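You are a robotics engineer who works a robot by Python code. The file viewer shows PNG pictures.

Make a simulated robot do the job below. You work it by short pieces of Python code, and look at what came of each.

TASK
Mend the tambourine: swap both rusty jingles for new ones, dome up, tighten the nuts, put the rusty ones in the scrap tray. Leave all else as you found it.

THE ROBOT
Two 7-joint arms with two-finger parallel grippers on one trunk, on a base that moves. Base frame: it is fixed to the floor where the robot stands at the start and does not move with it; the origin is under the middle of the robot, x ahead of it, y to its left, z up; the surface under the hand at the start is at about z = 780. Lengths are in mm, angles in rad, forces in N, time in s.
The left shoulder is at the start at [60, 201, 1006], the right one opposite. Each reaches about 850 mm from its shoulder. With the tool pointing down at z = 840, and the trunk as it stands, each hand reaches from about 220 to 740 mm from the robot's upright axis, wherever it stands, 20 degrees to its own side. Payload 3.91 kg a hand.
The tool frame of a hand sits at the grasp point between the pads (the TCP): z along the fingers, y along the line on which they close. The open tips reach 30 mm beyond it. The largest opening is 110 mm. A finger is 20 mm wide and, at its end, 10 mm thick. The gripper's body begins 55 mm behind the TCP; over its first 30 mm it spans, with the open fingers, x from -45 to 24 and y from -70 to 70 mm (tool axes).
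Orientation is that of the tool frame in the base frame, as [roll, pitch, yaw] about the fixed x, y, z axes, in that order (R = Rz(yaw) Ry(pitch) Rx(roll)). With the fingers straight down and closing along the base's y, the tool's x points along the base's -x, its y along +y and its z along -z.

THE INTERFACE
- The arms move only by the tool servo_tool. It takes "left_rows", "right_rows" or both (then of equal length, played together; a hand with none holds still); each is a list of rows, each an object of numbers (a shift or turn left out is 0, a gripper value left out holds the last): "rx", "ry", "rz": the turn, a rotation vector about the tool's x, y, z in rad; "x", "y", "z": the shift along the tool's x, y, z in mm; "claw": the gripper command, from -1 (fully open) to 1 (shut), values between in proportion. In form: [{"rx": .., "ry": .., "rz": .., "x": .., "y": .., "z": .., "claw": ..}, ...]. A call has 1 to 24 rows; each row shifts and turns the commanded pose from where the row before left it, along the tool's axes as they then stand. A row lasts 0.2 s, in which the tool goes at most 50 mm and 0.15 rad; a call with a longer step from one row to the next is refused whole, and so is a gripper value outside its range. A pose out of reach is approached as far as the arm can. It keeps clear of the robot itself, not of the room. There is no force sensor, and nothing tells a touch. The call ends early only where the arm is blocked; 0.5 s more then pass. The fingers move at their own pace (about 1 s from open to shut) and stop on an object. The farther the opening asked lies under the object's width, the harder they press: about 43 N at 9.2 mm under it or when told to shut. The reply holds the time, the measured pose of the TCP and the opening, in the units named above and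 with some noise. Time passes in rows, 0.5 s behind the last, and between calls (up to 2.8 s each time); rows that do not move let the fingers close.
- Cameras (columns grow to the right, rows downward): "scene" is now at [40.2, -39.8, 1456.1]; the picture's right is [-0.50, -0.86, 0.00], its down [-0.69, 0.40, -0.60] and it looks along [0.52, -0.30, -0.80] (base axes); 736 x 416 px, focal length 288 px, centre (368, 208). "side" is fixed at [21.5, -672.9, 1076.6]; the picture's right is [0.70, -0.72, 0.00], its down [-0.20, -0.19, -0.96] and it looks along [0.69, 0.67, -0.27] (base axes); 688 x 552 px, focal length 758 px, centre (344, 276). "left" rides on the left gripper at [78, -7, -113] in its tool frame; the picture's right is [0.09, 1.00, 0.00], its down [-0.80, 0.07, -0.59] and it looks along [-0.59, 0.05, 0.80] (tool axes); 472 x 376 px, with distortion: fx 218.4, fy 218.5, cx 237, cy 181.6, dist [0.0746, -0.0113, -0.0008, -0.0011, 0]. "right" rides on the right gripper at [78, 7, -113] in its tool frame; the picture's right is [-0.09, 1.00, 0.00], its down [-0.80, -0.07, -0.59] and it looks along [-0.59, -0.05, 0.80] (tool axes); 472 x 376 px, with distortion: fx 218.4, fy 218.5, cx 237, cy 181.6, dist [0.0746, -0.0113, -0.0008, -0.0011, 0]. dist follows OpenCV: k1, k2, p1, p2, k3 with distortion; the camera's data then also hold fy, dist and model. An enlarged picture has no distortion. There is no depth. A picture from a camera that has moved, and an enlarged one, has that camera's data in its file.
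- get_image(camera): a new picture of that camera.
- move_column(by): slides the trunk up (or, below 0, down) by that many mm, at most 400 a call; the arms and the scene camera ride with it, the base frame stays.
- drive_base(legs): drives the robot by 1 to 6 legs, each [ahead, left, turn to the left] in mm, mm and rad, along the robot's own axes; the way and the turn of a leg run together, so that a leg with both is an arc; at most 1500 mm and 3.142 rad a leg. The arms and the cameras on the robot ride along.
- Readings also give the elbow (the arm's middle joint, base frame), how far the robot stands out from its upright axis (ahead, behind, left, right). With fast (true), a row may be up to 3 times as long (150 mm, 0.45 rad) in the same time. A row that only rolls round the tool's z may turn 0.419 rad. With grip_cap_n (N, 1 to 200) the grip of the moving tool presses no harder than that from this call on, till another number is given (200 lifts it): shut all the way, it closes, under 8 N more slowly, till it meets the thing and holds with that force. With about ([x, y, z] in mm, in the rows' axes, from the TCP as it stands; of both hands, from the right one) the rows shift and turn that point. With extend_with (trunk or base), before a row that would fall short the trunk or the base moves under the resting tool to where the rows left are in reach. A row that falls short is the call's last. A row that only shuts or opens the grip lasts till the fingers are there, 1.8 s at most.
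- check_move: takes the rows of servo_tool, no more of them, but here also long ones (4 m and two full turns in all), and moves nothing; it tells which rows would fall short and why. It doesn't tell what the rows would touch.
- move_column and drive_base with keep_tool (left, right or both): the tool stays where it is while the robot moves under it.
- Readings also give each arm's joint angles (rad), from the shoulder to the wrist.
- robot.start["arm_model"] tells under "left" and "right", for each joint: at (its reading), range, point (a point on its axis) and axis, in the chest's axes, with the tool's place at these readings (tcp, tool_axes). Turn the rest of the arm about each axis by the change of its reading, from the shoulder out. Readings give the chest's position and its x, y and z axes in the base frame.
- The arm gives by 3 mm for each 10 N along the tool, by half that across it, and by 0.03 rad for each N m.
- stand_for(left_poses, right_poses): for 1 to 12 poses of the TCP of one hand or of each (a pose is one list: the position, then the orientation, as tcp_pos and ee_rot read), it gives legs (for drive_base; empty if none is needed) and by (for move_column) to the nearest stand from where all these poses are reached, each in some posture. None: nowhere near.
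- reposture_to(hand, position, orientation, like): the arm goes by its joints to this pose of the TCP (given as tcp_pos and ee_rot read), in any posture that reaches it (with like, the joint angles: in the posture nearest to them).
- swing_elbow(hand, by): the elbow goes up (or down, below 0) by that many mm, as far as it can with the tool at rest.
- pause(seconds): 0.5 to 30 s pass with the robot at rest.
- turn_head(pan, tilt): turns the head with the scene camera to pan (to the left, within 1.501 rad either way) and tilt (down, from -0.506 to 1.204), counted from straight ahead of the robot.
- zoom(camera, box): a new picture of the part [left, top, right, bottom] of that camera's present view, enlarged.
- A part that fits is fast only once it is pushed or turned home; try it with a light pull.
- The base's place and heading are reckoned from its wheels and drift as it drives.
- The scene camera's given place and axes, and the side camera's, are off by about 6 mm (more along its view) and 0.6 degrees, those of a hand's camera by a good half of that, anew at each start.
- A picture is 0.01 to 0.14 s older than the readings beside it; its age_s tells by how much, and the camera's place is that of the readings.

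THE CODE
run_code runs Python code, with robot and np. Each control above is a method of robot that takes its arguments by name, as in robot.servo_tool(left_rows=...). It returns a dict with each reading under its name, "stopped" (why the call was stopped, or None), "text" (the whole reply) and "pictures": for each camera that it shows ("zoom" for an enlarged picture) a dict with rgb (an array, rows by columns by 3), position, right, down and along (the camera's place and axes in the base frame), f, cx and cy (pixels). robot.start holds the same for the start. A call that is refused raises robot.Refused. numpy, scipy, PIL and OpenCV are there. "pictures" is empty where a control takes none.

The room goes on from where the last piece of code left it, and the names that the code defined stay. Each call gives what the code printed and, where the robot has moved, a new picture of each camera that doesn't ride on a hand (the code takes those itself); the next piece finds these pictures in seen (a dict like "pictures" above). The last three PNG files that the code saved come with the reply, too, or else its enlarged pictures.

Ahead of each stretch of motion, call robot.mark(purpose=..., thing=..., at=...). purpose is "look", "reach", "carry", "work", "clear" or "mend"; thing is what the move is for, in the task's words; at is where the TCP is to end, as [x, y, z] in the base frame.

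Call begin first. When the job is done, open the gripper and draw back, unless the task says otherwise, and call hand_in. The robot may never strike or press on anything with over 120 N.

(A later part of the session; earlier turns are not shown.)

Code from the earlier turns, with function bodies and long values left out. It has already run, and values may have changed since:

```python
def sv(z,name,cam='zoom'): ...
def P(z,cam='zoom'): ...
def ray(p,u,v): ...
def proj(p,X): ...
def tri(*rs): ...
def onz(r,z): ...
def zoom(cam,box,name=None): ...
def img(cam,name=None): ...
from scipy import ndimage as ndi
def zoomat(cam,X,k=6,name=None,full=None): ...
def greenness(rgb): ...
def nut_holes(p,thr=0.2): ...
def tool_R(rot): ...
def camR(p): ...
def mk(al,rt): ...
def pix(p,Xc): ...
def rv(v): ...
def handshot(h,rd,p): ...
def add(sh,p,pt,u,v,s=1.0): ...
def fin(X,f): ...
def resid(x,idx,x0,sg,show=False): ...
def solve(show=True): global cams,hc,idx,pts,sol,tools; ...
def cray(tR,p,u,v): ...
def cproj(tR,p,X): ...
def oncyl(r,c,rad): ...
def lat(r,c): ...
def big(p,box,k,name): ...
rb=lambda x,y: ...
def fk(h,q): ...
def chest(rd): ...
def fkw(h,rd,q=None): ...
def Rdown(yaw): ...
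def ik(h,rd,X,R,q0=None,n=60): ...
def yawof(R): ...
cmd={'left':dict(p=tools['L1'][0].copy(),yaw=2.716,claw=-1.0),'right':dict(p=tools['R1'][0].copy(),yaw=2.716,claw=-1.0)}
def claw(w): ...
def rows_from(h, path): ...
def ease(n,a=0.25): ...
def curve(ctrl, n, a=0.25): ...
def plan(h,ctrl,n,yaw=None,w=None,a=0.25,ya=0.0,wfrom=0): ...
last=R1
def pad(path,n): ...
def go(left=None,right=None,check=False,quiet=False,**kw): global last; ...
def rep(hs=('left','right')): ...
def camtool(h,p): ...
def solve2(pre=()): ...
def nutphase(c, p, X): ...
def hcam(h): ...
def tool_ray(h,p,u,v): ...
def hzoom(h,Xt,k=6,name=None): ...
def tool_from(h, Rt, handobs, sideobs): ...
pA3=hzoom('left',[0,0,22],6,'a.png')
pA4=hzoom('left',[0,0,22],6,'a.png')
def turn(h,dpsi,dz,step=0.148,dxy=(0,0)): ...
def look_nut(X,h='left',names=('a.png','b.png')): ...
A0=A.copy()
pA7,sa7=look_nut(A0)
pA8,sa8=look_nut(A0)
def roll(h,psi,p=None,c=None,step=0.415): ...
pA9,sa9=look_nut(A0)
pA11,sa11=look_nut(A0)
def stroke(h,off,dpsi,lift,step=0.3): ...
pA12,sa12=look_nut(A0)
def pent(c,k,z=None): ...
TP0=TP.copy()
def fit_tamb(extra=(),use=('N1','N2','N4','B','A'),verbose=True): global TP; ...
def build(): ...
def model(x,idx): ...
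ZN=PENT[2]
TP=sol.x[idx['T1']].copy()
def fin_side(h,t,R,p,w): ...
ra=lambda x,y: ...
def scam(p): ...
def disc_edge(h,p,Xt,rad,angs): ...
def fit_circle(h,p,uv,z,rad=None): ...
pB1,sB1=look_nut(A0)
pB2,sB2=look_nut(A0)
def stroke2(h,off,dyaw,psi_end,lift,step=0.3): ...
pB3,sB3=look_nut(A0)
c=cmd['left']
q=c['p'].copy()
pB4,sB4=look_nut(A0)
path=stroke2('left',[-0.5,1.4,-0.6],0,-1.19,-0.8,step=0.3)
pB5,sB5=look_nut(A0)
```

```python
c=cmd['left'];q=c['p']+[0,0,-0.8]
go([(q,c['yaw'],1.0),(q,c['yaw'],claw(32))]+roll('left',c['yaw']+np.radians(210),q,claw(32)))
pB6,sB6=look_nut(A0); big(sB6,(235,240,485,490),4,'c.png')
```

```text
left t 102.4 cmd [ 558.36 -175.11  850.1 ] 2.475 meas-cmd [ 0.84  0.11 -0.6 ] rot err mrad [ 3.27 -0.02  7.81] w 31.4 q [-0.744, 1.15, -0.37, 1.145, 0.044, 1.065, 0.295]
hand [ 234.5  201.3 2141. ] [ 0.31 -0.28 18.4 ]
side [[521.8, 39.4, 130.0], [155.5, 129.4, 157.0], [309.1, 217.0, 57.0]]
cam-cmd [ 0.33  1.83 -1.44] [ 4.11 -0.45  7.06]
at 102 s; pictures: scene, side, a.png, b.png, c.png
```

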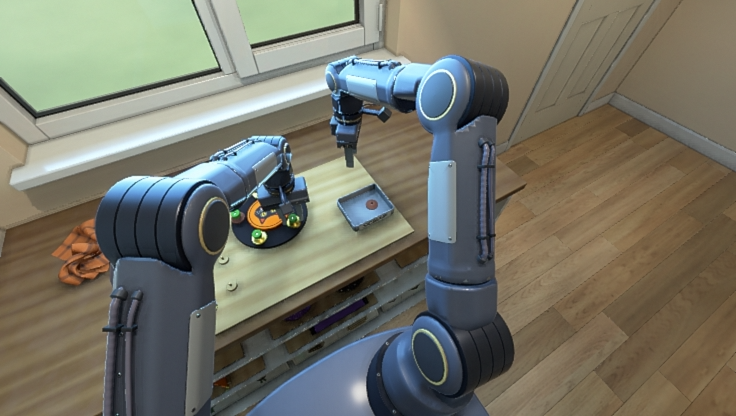

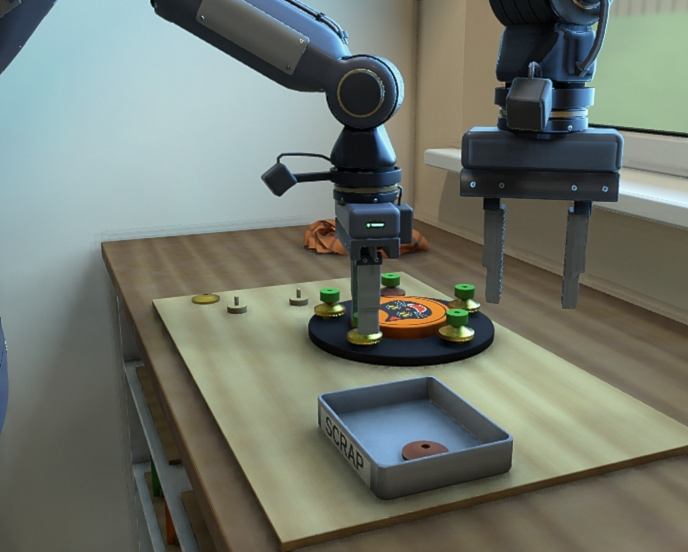

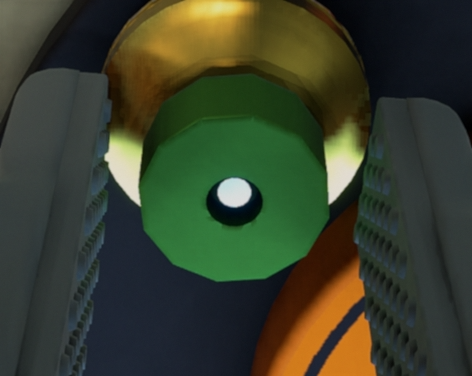

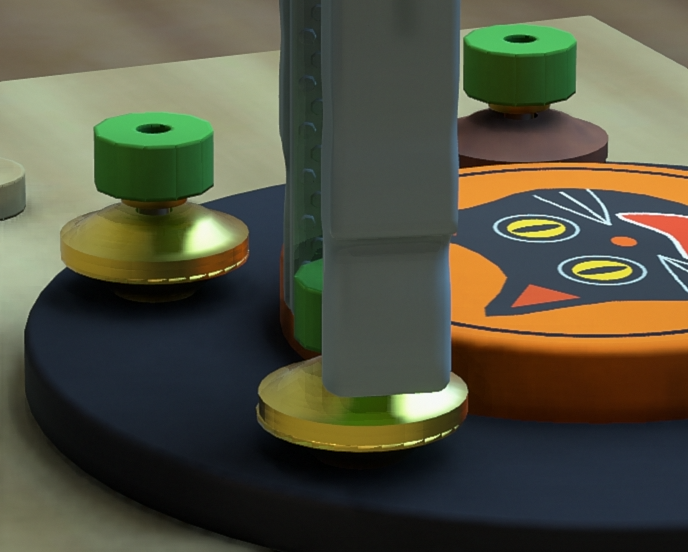

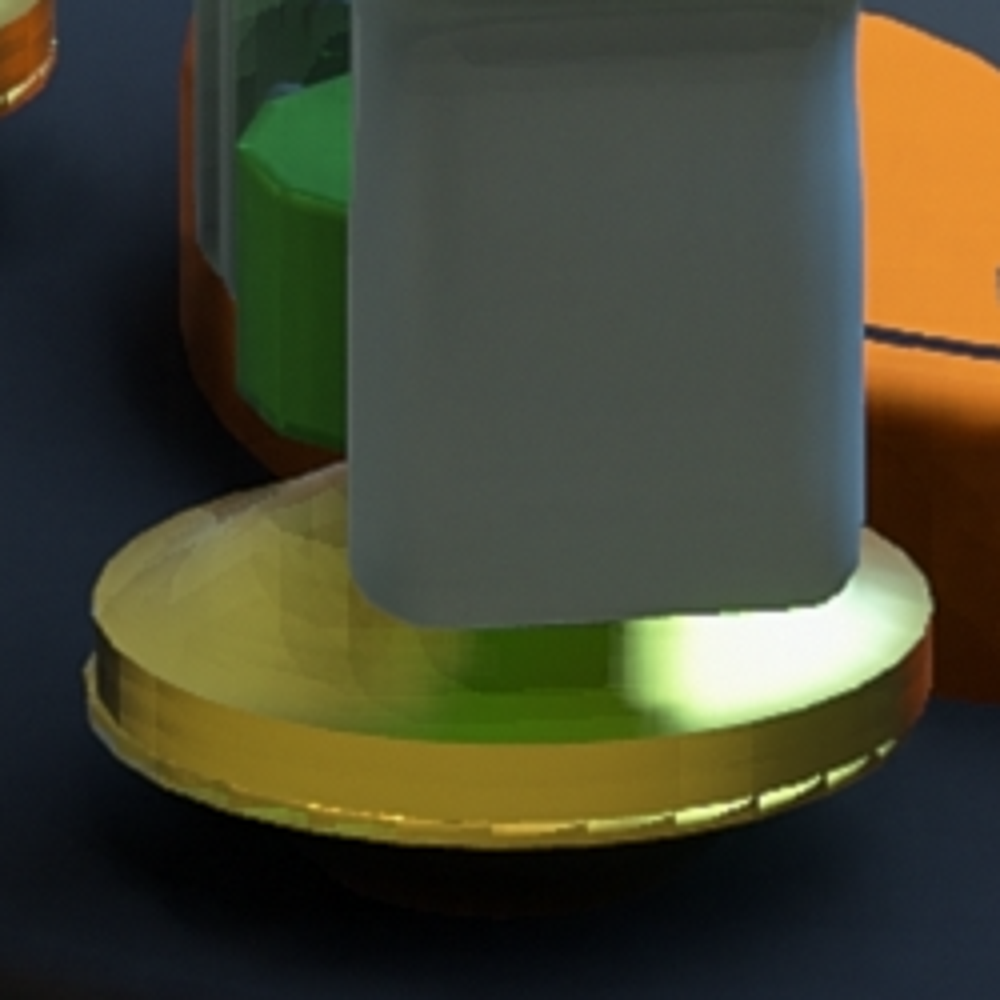

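```python
path=stroke2('left',[0.5,-0.25,0],0,2.475-1.65,-0.8,step=0.2)
go(path)
pB7,sB7=look_nut(A0); big(sB7,(235,240,485,490),4,'c.png')
fit_tamb(use=('N1','N2','N4','B','A'))
```

```text
left t 106.1 cmd [ 557.81 -175.    849.3 ] 0.825 meas-cmd [ 0.19  1.3  -1.1 ] rot err mrad [ 6.91 -2.83  5.01] w 20.6 q [-0.565, 1.119, -0.021, 1.147, -0.319, 1.087, -1.152]
hand [ 238.5  206.9 1898. ] [-0.42  0.26 18.4 ]
side [[560.4, 41.9, 128.0], [179.8, 126.0, 179.0], [360.7, 277.4, 251.0]]
cam-cmd [ 1.63  1.69 -0.19] [ 4.35 -2.62  5.3 ]
tamb shift [ 0.97 -3.52] deg -2.32 ['N2', 'N4', 'A'] [ 0.    0.51 -0.19 -0.03  0.17 -0.5 ]
at 106 s; pictures: scene, side, a.png, b.png, c.png
```

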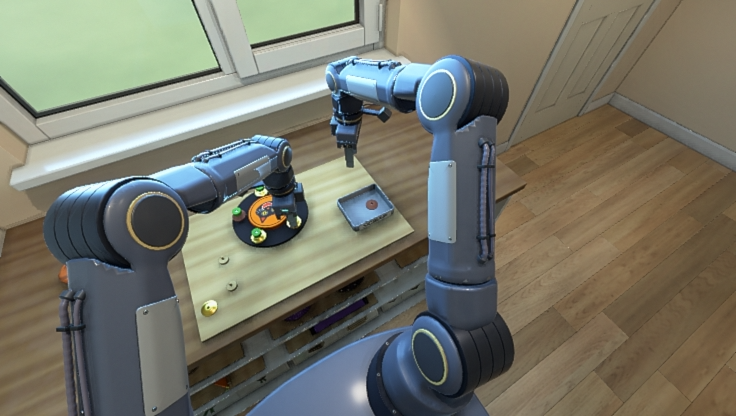

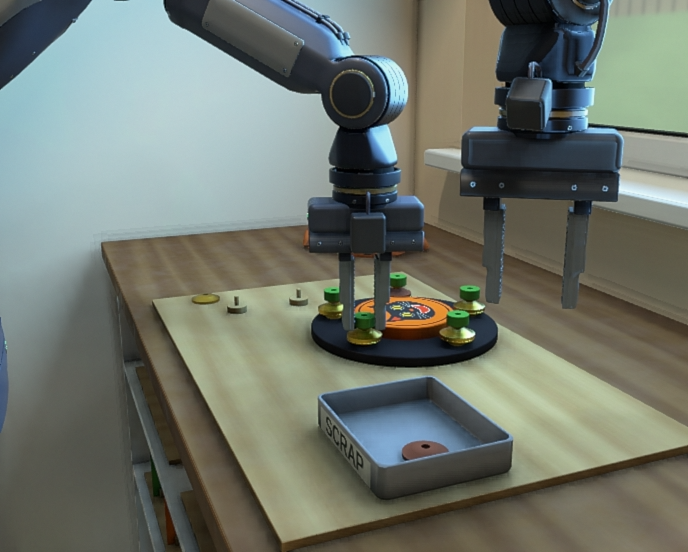

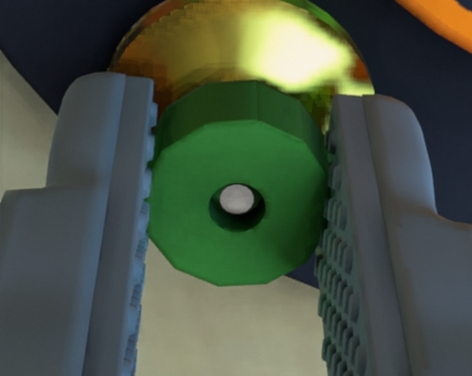

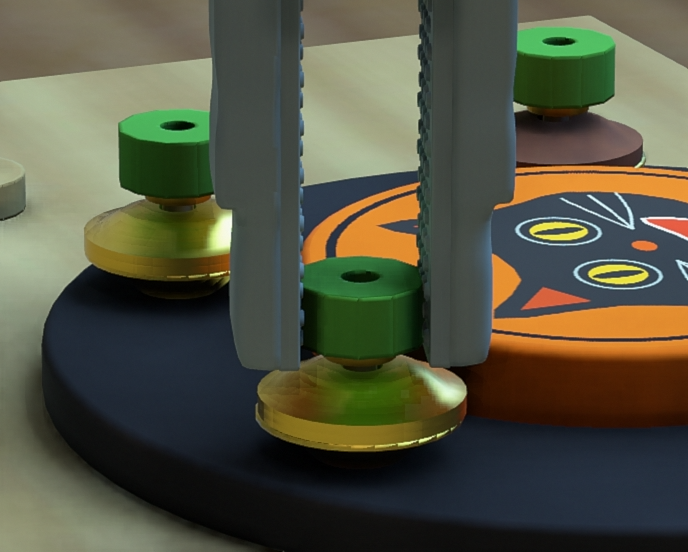

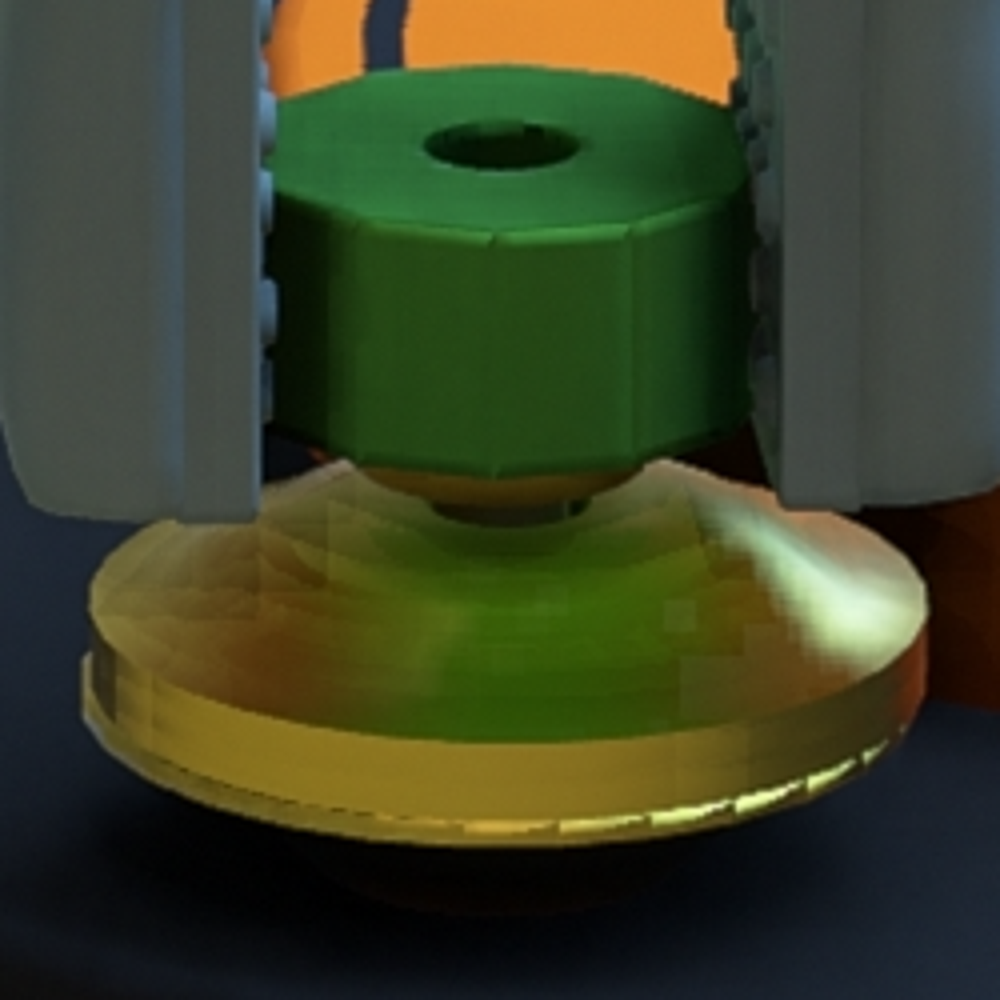

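```python
def nutang(h,p):
    hs=nut_holes(p);X=onz(tool_ray(h,p,*hs[0][:2]),18.4)
    c=hc[h];a=p['rgb'].astype(float);d=a[...,1]-np.maximum(a[...,0],a[...,2]);out=[]
    for th in np.radians(np.arange(120,241,1.5)):
        rr=np.arange(8,14,0.03);uv=np.array([cproj(c,p,X+[r*np.cos(th),r*np.sin(th),0]) for r in rr])
        v=ndi.map_coordinates(d,[uv[:,1]-.5,uv[:,0]-.5],order=1);i=np.argmax(v<0.5*np.median(v[30:70]));out.append((th,rr[i]))
    o=np.array(out);M=np.c_[np.ones(len(o)),np.cos(o[:,0]),np.sin(o[:,0]),np.cos(12*o[:,0]),np.sin(12*o[:,0])]
    k=np.linalg.lstsq(M,o[:,1],rcond=None)[0];ft=np.degrees(np.arctan2(k[4],k[3]))/12+15
    return ft%30,(np.degrees(yawof(camtool(h,p)[1]))-ft)%30
for n,p in dict(orig=pA3,a4=pA4,a7=pA7,a8=pA8,a9=pA9,a11=pA11,a12=pA12,b1=pB1,b2=pB2,b3=pB3,b4=pB4,b5=pB5,b6=pB6,b7=pB7).items(): print(n,np.round(nutang('left',p),1),end='; ')
th_before=np.degrees(TP[2]-TP0[2])
c=cmd['left'];q=c['p']+[0,0,-2.5]
go([(q,c['yaw'],1.0)]+[(q,c['yaw']-0.02*(i+1),1.0) for i in range(4)])
pB8,sB8=look_nut(A0); big(sB8,(235,240,485,490),4,'c.png')
fit_tamb(use=('N1','N2','N4','B','A'));print(nutang('left',pB8))
```

```text
orig [29.6 21.2]; a4 [24.  25.8]; a7 [23.1 27.8]; a8 [22.5 28.3]; a9 [21.5 29.4]; a11 [20.7  0.1]; a12 [18.9  1.9]; b1 [ 5.5 15.2]; b2 [ 5.4 15.7]; b3 [ 6.7 15.1]; b4 [22.7 14.4]; b5 [19.7  2. ]; b6 [20.6  1.6]; b7 [21.9 25.6]; left t 107.6 cmd [ 557.81 -175.    846.8 ] 0.745 meas-cmd [-0.51  0.8   1.7 ] rot err mrad [-0.25  1.14  5.  ] w 20.7 q [-0.553, 1.115, -0.002, 1.154, -0.335, 1.082, -1.223]
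hand [ 238.8  206.8 1859. ] [-0.4  0.3 18.4]
side [[585.0, 44.4, 133.0], [195.5, 125.1, 194.0], [358.6, 278.3, 246.0]]
cam-cmd [-1.31  2.36  1.97] [0.65 2.01 5.34]
tamb shift [ 0.79 -6.29] deg -4.24 ['N1', 'N2', 'B', 'A'] [ 0.75  0.22 -0.09  0.39 -0.71 -0.29  0.01 -0.54]
(np.float64(19.963501542213713), np.float64(23.0280726420718))
at 108 s; pictures: scene, side, a.png, b.png, c.png
```

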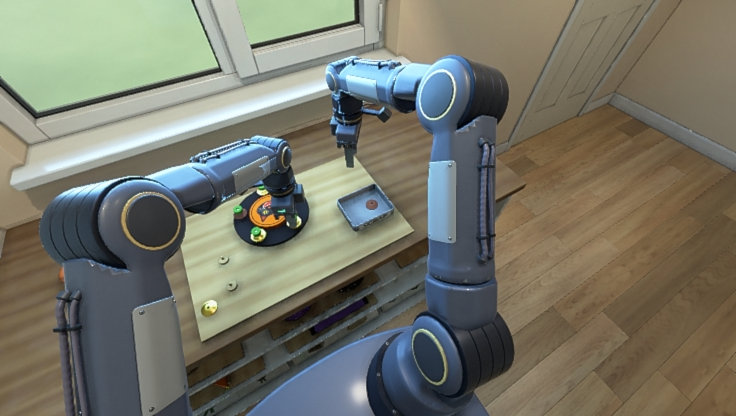

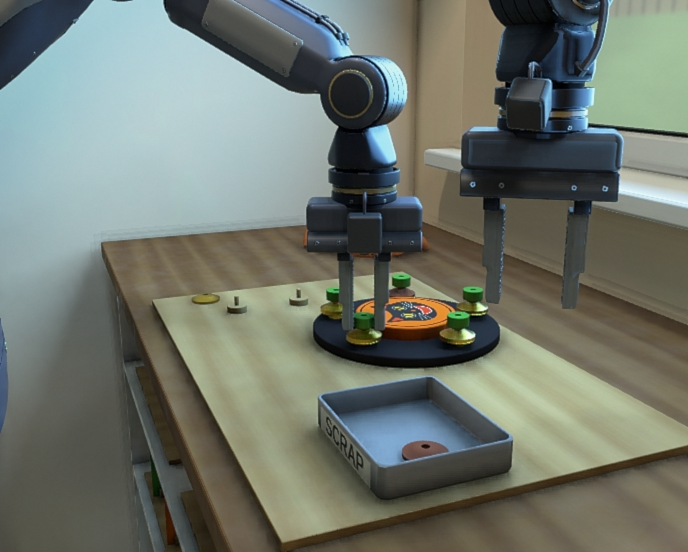

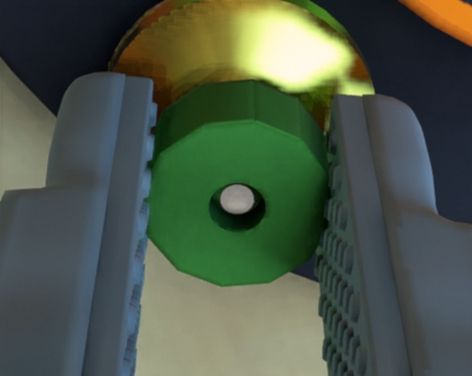

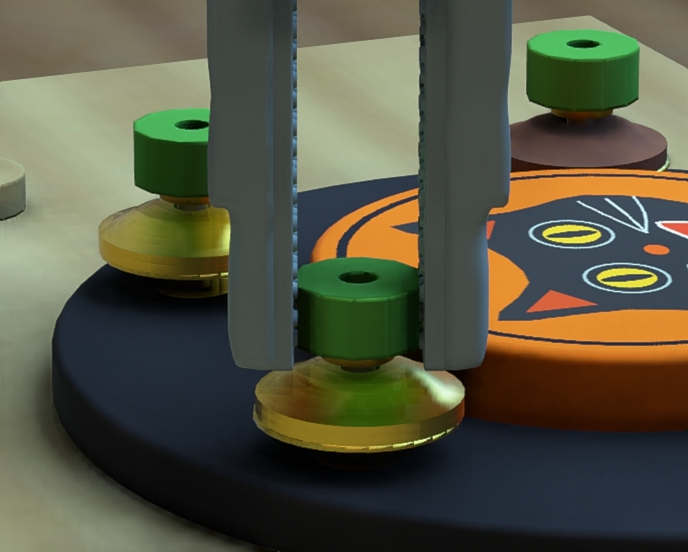

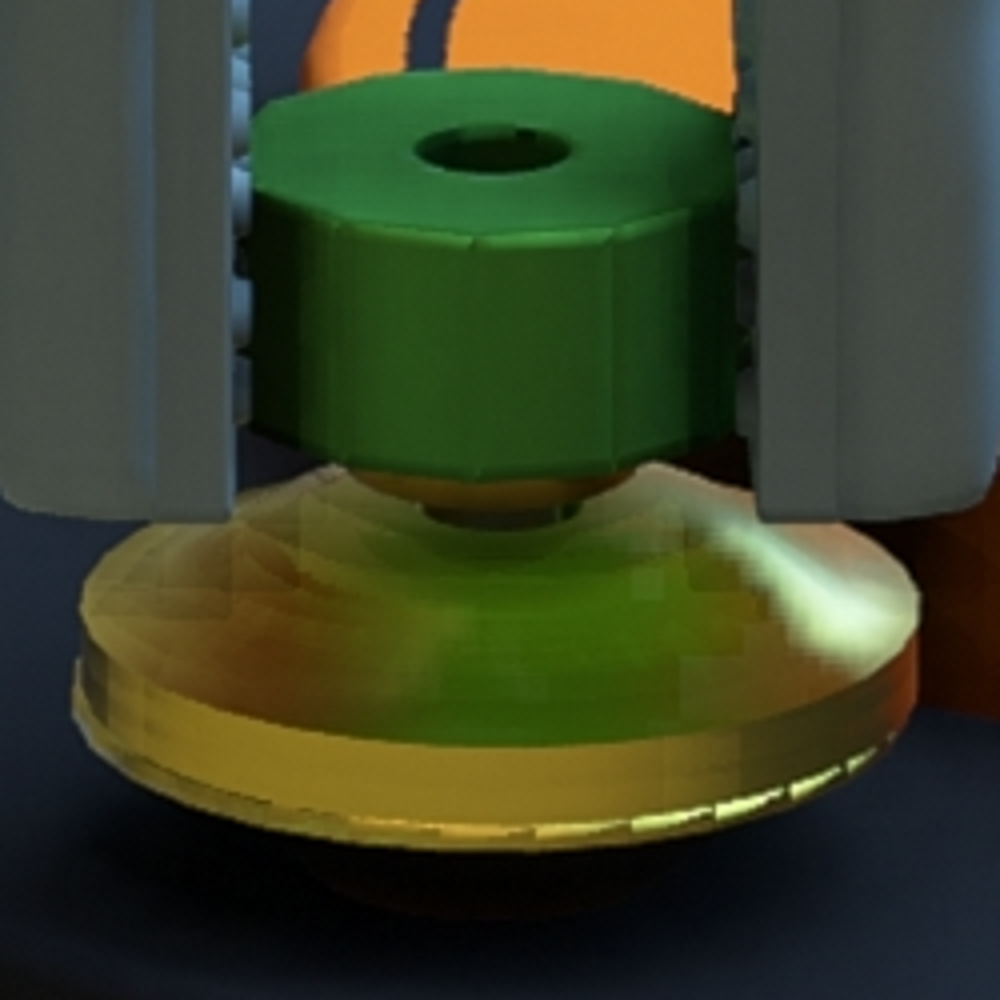

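```python
B=pent(TP,'B');print(B)
c=cmd['left'];q=c['p']+[0,0,2.0]
robot.mark(purpose='reach',thing='nut over the far rusty jingle',at=[float(B[0]),float(B[1]),850.])
go([(q,c['yaw'],1.0),(q,c['yaw'],claw(40))],quiet=True)
path=plan('left',[q+[0,0,50],q+[5,3,60],[B[0],B[1]-1.5,910],[B[0],B[1]-1.5,872]],12,yaw=-0.75,a=0.3)
print(np.round([p[0] for p in path]))
go(path,check=True)
go(path)
fl=img('left','l.png')
pC=hzoom('left',[0,0,35],6,'a.png');sC=zoomat('side',B+[0,0,0],6,'b.png')
print(nut_holes(pC),nut_holes(sC))
```

```text
[ 698.26 -106.26  831.44]
[[ 558. -175.  853.]
 [ 558. -175.  864.]
 [ 562. -173.  880.]
 [ 578. -165.  894.]
 [ 597. -156.  900.]
 [ 618. -146.  901.]
 [ 638. -136.  901.]
 [ 658. -127.  898.]
 [ 678. -117.  892.]
 [ 692. -111.  885.]
 [ 698. -108.  876.]
 [ 698. -108.  872.]]
check: every row is in reach
left t 111.2 cmd [ 698.26 -107.76  872.  ] -0.75 meas-cmd [ 1.54  0.56 -0.8 ] rot err mrad [ 3.85  3.25 -3.  ] w 39.7 q [-0.202, 1.161, 0.279, 0.852, -0.607, 1.326, -2.932]
[(np.float64(249.32808398950132), np.float64(169.73293963254594), 1524)] [(np.float64(361.34353741496597), np.float64(306.0442176870748), 147), (np.float64(125.29183673469387), np.float64(538.7326530612245), 245)]
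at 111 s; pictures: scene, side, l.png, a.png, b.png
```

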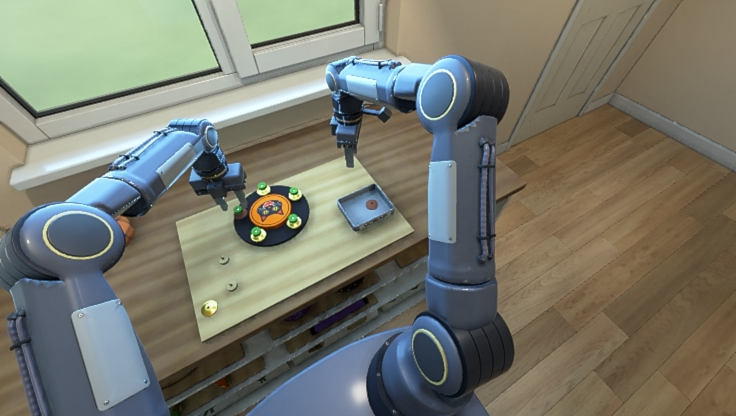

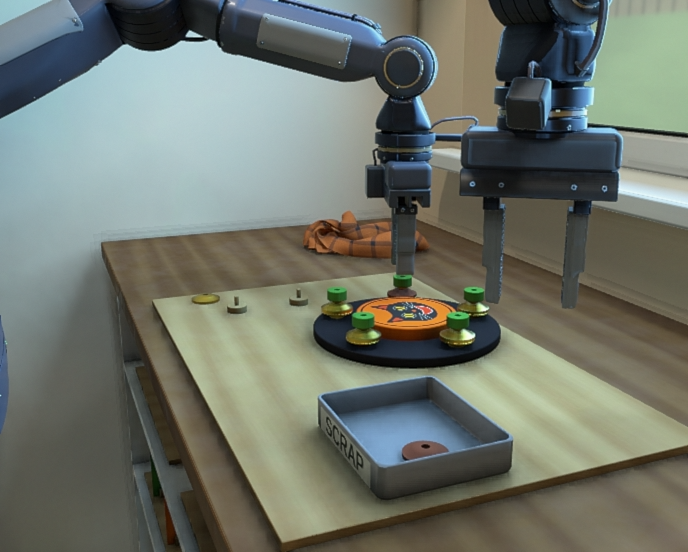

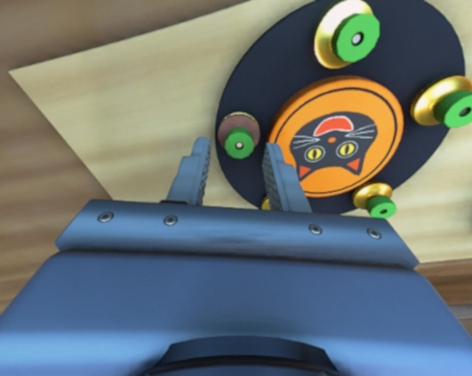

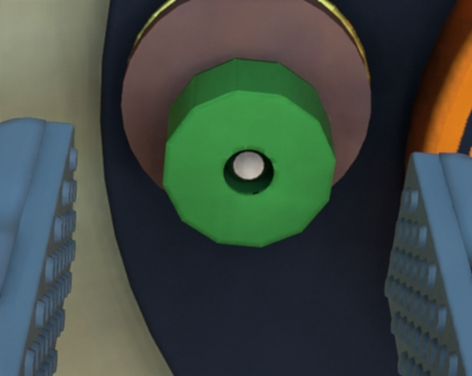

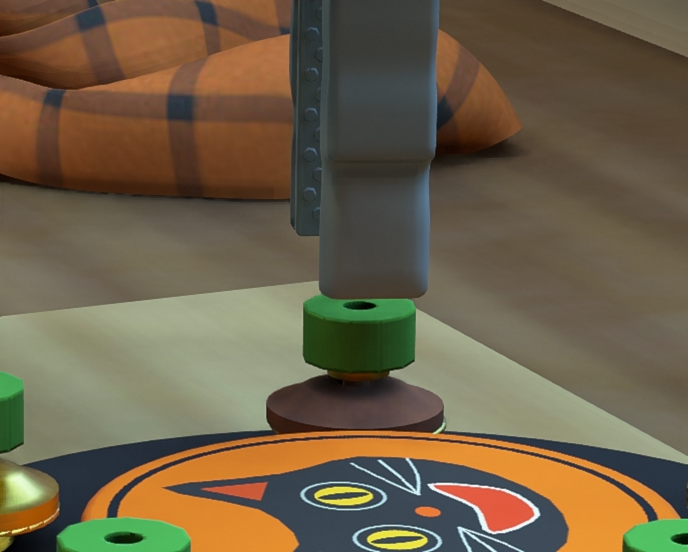

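```python
fit_tamb();B=pent(TP,'B');Bw=onz(cray(cams['D'],sC,361.3,306.0),ZN);print(B,Bw)
Rm=handshot('left',last,pC)[1];w=39.8
t,e=tool_from('left',Rm,[(pC,B,249.3,169.7)],[(sC,[0,w/2+9.2,30],374,298.5)])
print(t,e,'tool-cmd',t-cmd['left']['p'],'B in tool',Rm.T@(B-t),'world',B-t, nutang('left',pC))
for tot in (6.4,6.55,6.7):
    print(tot,robot.check_move(left_rows=[{'z':22}]+[{'rz':-tot/20}]*20)['text'][:90])
off=B-t;c=cmd['left'];tg=c['p']+[off[0],off[1],off[2]+18.2]
go(plan('left',[tg+[0,0,10],tg],5,w=32))
B0=B.copy()
pC2,sC2=look_nut(B0); big(sC2,(235,160,485,410),4,'c.png')
```

```text
code10:26: RuntimeWarning: Mean of empty slice.
  yy,xx=np.nonzero(hh); out.append((xx.mean()+0.5,yy.mean()+0.5,int(hh.sum())))
numpy/_core/_methods.py:144: RuntimeWarning: invalid value encountered in scalar divide
  ret = ret.dtype.type(ret / rcount)
tamb shift [ 0.81 -7.07] deg -4.99 ['N1', 'N2', 'N4', 'B', 'A'] [ 0.39 -0.26  0.22  0.34 -0.07 -0.21 -0.29 -0.1  -0.26 -0.09]
[ 699.   -107.82  831.44] [ 699.02 -107.85  831.44]
[ 699.54 -106.18  870.62] [0.08, 0.08] tool-cmd [ 1.28  1.59 -1.38] B in tool [ 0.9   1.63 39.17] world [ -0.54  -1.64 -39.18] (np.float64(1.0822328403092438), np.float64(15.720747155637056))
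6.4 every row is in reach
6.55 every row is in reach
6.7 left hand would fall short: row 21 (row 21: joint 7 at its end (1 is at the shoulder); sho
left t 113.1 cmd [ 697.72 -109.41  851.02] -0.75 meas-cmd [ 2.28  1.01 -2.52] rot err mrad [ 1.75  2.47 -2.  ] w 31.5 q [-0.194, 1.187, 0.272, 0.871, -0.616, 1.279, -2.923]
hand [ 234.4  205.2 1904. ] [-0.29 -0.24 18.4 ]
side [[117.0, 514.1, 259.0]]
cam-cmd [ 1.25  1.8  -2.4 ] [ 1.95 -1.24 -3.68]
at 113 s; pictures: scene, side, a.png, b.png, c.png
```

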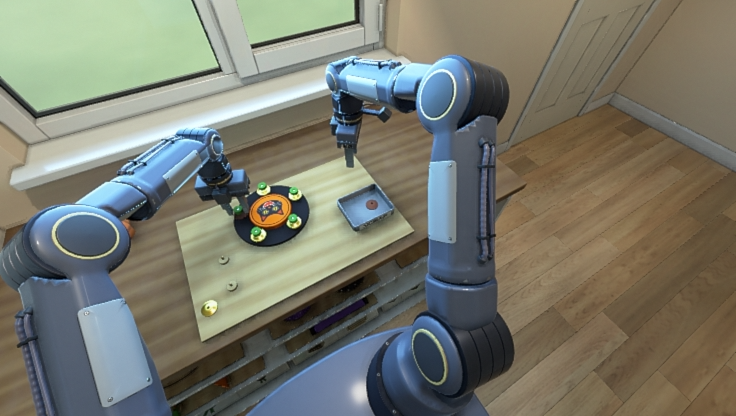

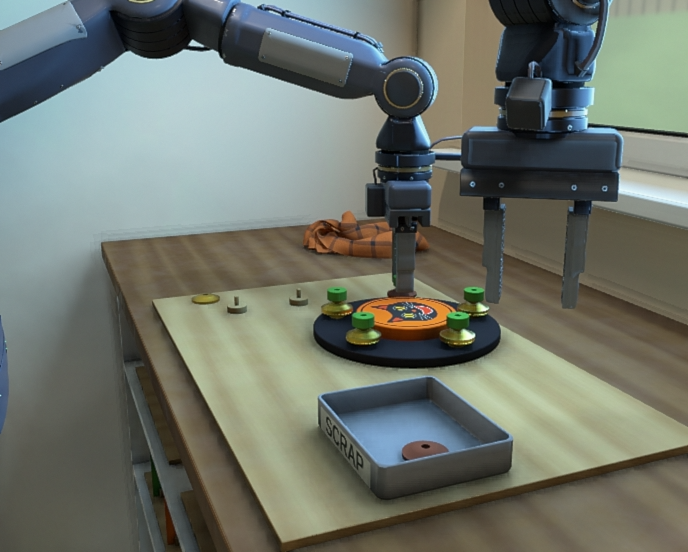

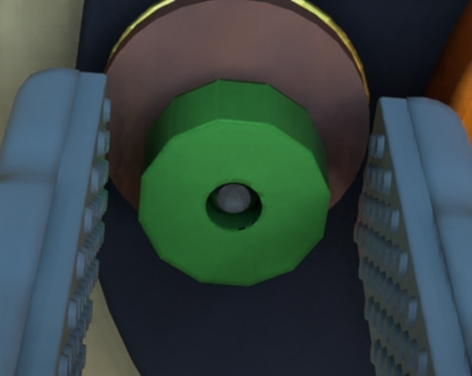

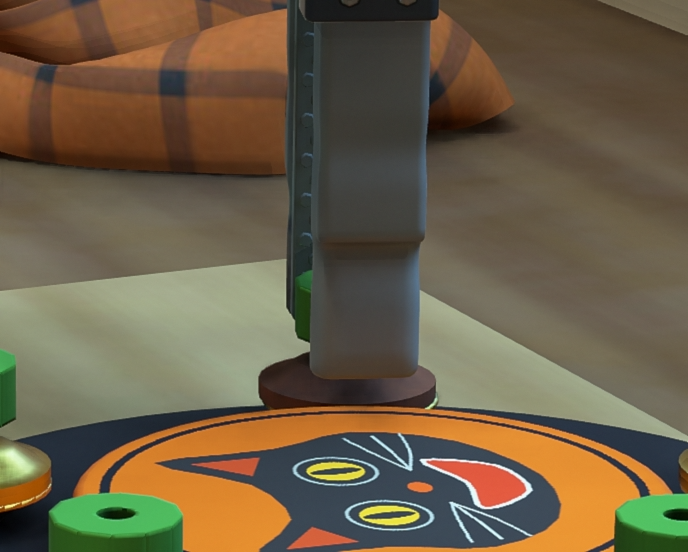

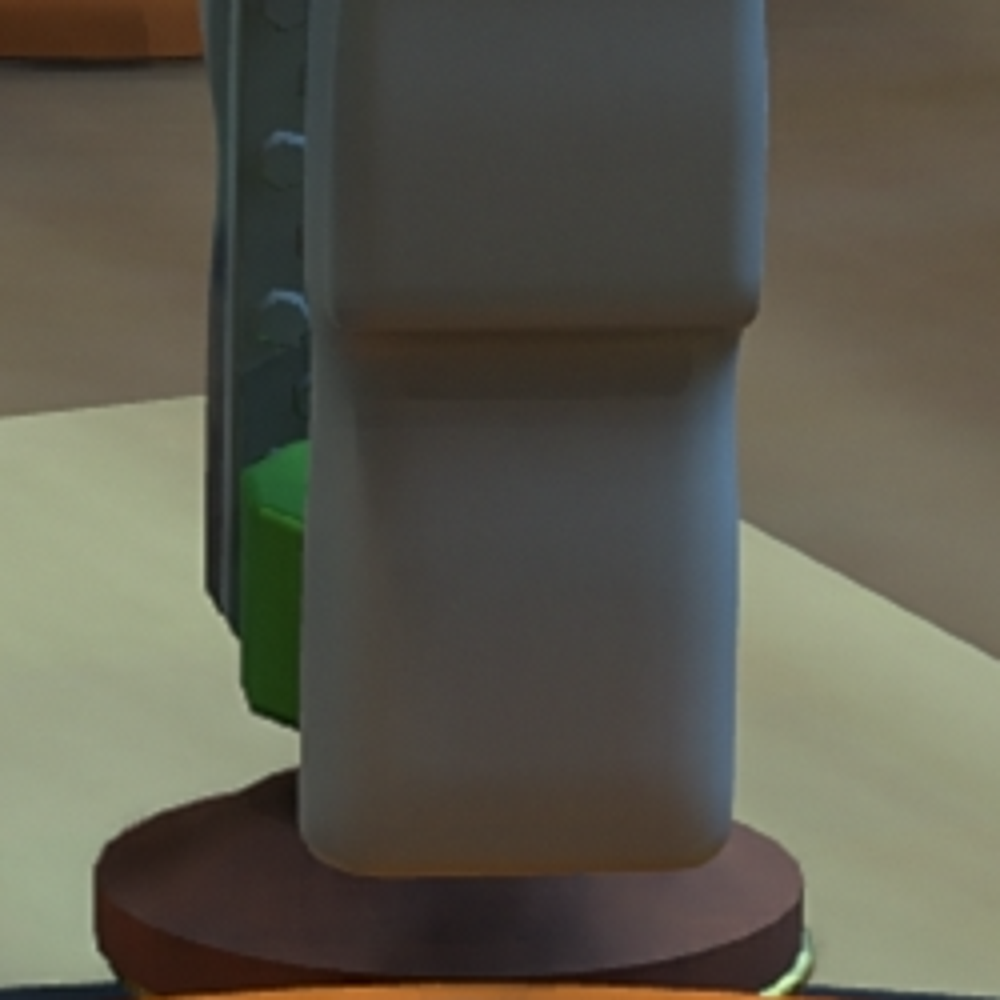

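```python
import warnings; warnings.filterwarnings('ignore')
robot.mark(purpose='work',thing='nut over the far rusty jingle',at=[float(B[0]),float(B[1]),853.])
c=cmd['left'];q=c['p'].copy();y=c['yaw'];q2=q+[0,0,0.8]
path=[(q,y,1.0),(q2,y+0.1,1.0),(q2,y+0.3,1.0)]+[(q2,y+0.3+(6.38-0.3)*(i+1)/20,1.0) for i in range(20)]
go(path,grip_cap_n=30)
pC3,sC3=look_nut(B0); big(sC3,(235,160,485,410),4,'c.png');print(nutang('left',pC3),last['left_elbow']);fit_tamb(use=('N1','N2','N4','A'))
```

```text
left t 118.8 cmd [ 697.72 -109.41  851.82] 5.63 meas-cmd [ 1.08  1.11 -2.72] rot err mrad [1.35 2.74 2.19] w 20.7 q [-0.616, 1.307, -0.866, 0.871, 0.517, 1.257, 2.986]
hand [ 238.3  197.3 1960. ] [ 0.82  0.12 18.4 ]
side [[127.1, 516.8, 256.0]]
cam-cmd [ 0.35  1.77 -1.11] [-0.21  1.75  0.93]
(np.float64(22.48675734409044), np.float64(0.14155612511964932)) [435.4, 34.6, 1152.4]
tamb shift [ 0.83 -8.72] deg -4.57 ['N1', 'N2', 'N4', 'A'] [ 0.37 -0.27  0.24  0.13 -0.44 -0.13 -0.18 -0.09]
at 119 s; pictures: scene, side, a.png, b.png, c.png
```

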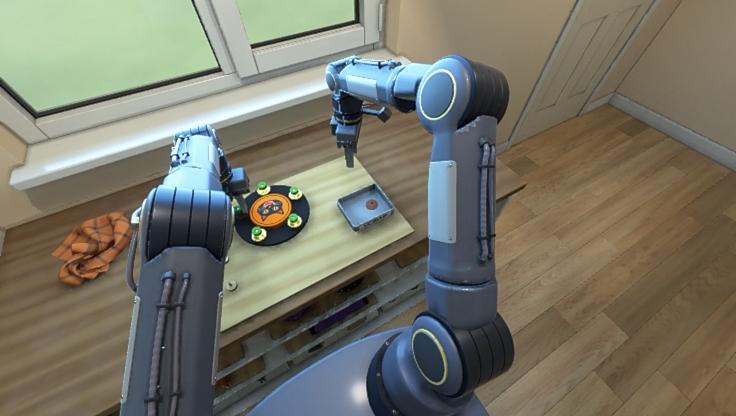

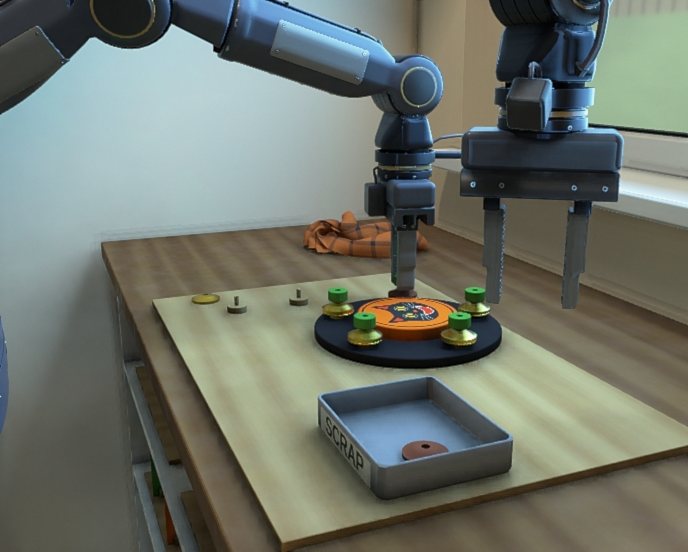

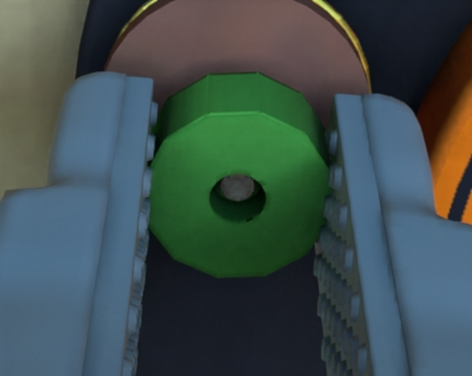

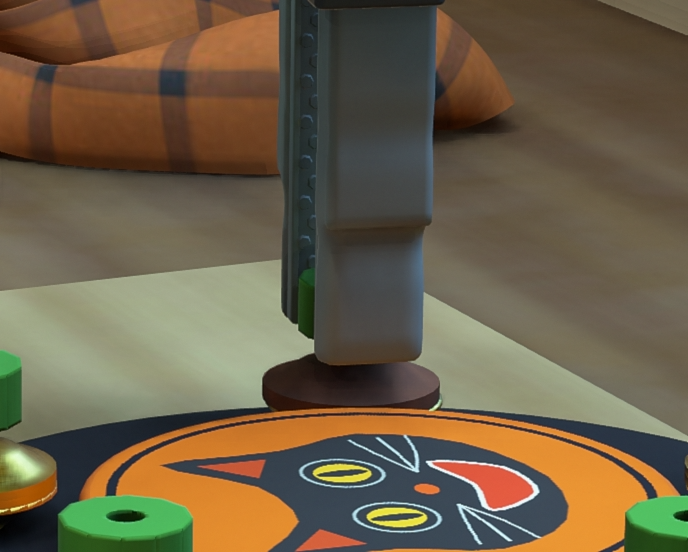

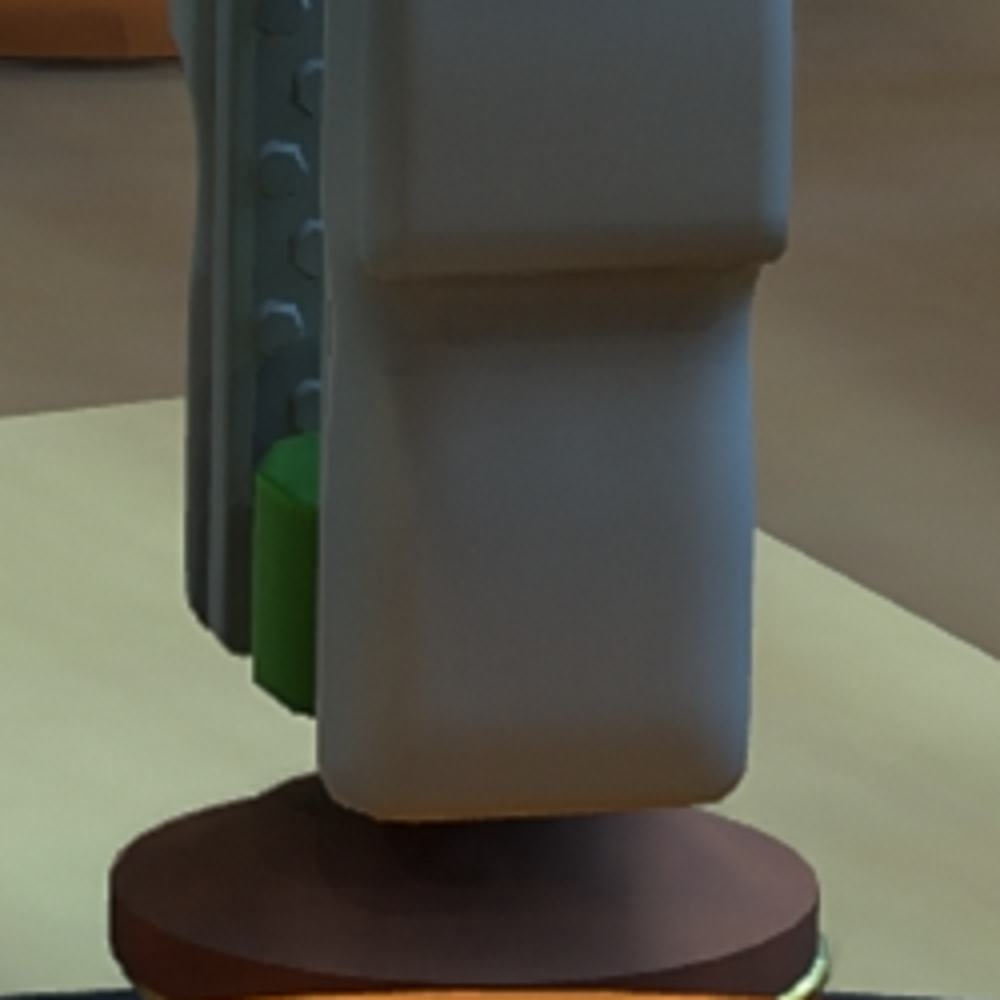

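```python
c=cmd['left'];q=c['p'].copy()
go([(q,c['yaw'],claw(32))]+roll('left',c['yaw']-2*np.pi,q,claw(32)))
pC4,sC4=look_nut(B0);print(nutang('left',pC4))
```

```text
left t 123.3 cmd [ 697.72 -109.41  851.82] -0.653 meas-cmd [ 0.58  1.51 -2.62] rot err mrad [ 2.57  4.33 -2.81] w 32.3 q [-0.197, 1.185, 0.262, 0.871, -0.602, 1.279, -2.827]
hand [ 236.4  193.7 1839. ] [ 1.3  -0.15 18.4 ]
side [[126.8, 517.0, 249.0]]
cam-cmd [ 0.22  1.52 -0.65] [ 0.92  3.54 -1.01]
(np.float64(22.538399271960774), np.float64(29.97868713390217))
at 123 s; pictures: scene, side, a.png, b.png
```

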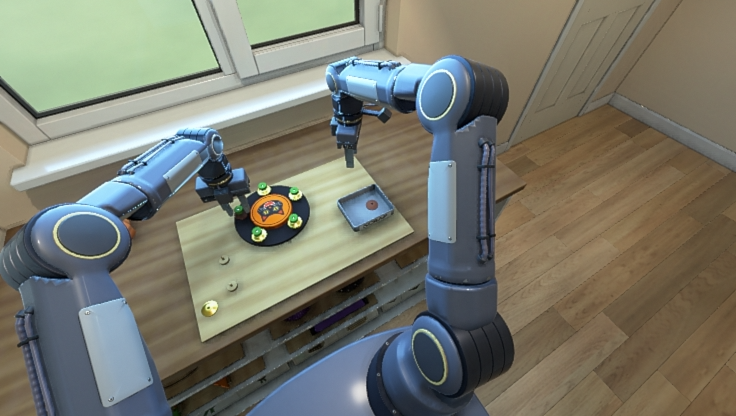

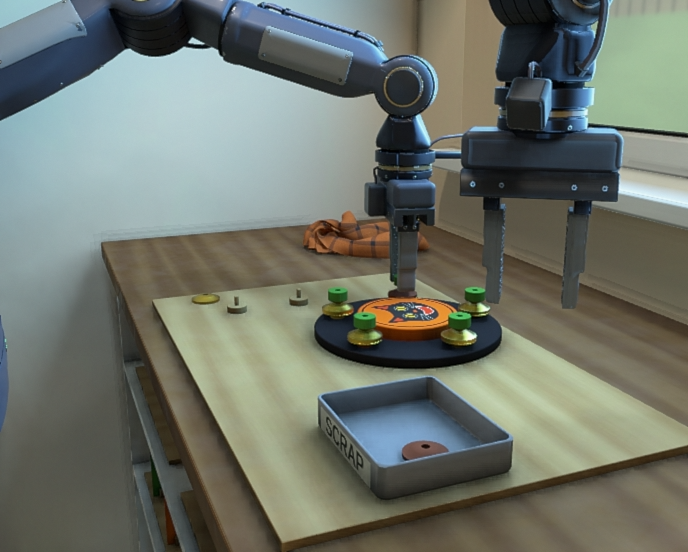

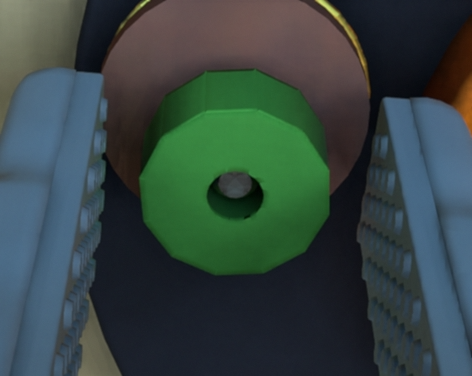

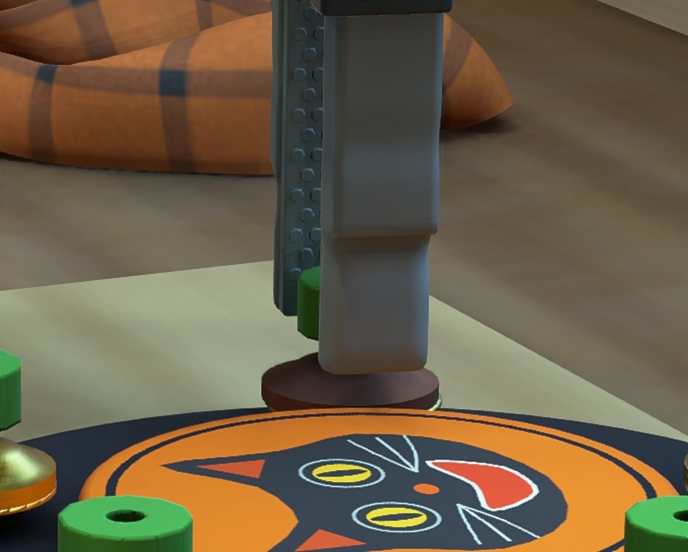

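```python
path=stroke2('left',[1.2,-0.15,0],0,5.68,1.0,step=0.31);print(len(path))
go(path)
c=cmd['left'];q=c['p'].copy()
go([(q,c['yaw'],claw(32))]+roll('left',c['yaw']-2*np.pi,q,claw(32)))
pC5,sC5=look_nut(B0);print(nutang('left',pC5));fit_tamb(use=('N1','N2','N4','A'))
```

```text
24
left t 129.8 cmd [ 698.77 -110.02  852.82] 5.68 meas-cmd [ 0.73  0.42 -0.42] rot err mrad [ 1.31 -0.9   1.19] w 20.6 q [-0.635, 1.332, -0.939, 0.866, 0.59, 1.279, 3.011]
left t 134.0 cmd [ 698.77 -110.02  852.82] -0.603 meas-cmd [1.53 2.22 0.88] rot err mrad [3.27 0.18 0.18] w 31.6 q [-0.23, 1.18, 0.187, 0.855, -0.534, 1.276, -2.806]
hand [ 246.2  206.2 1882. ] [-0.3   1.17 18.4 ]
side [[129.0, 517.3, 260.0]]
cam-cmd [1.47 1.27 0.26] [3.59 2.13 0.53]
(np.float64(22.21273059483601), np.float64(3.2579932204798254))
tamb shift [ 0.75 -8.84] deg -4.33 ['N1', 'N2', 'N4', 'A'] [ 0.11 -0.14  0.27  0.21 -0.22 -0.26 -0.17 -0.06]
at 134 s; pictures: scene, side, a.png, b.png
```

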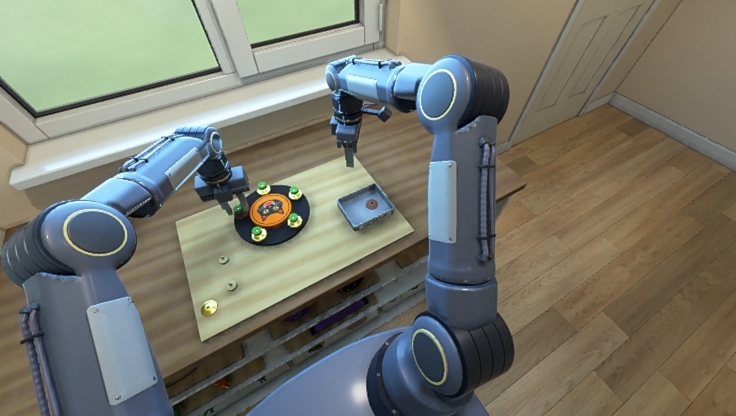

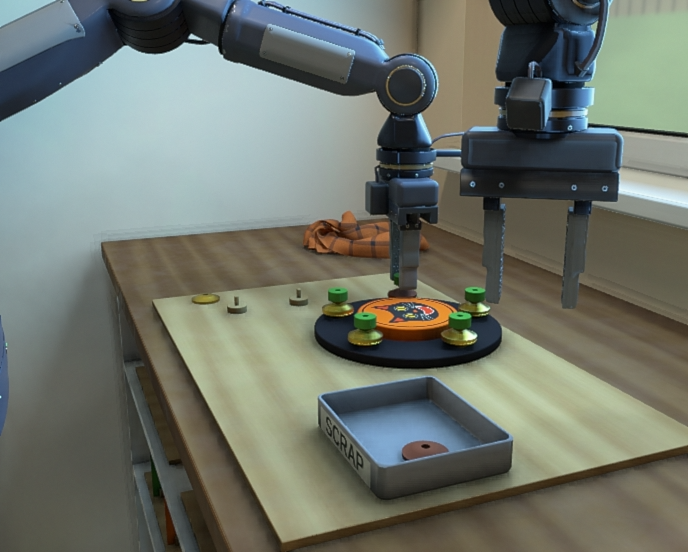

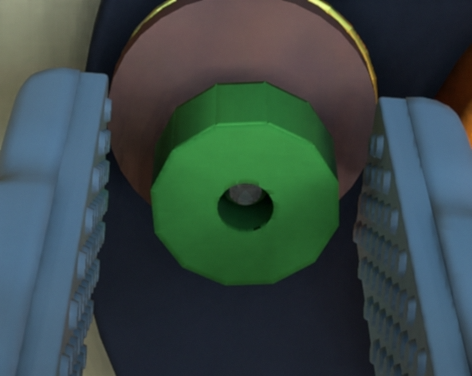

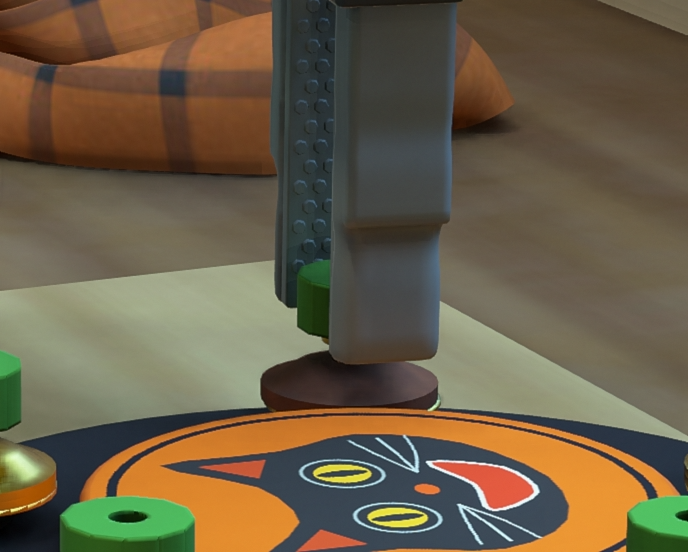

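```python
path=stroke2('left',[-0.3,1.1,0.3],0,5.68,2.0,step=0.3);print(len(path))
go(path)
pC6,sC6=look_nut(B0);print(nutang('left',pC6));fit_tamb(use=('N1','N2','N4','A'));big(sC6,(235,160,485,430),4,'c.png')
```

```text
24
left t 140.8 cmd [ 697.89 -110.75  854.52] 5.68 meas-cmd [ 1.11  1.15 -1.22] rot err mrad [0.7  5.59 1.19] w 20.5 q [-0.632, 1.33, -0.934, 0.857, 0.588, 1.286, 3.014]
hand [ 237.3  208.2 1793. ] [-0.68  0.14 18.4 ]
side [[136.2, 520.2, 258.0]]
cam-cmd [ 0.37  0.93 -0.95] [ 0.24  2.32 -0.93]
(np.float64(22.35837152921086), np.float64(3.028204134737038))
tamb shift [ 0.43 -9.98] deg -3.74 ['N1', 'N2', 'N4', 'A'] [ 0.16 -0.14  0.39  0.13 -0.28 -0.15 -0.29 -0.14]
at 141 s; pictures: scene, side, a.png, b.png, c.png
```

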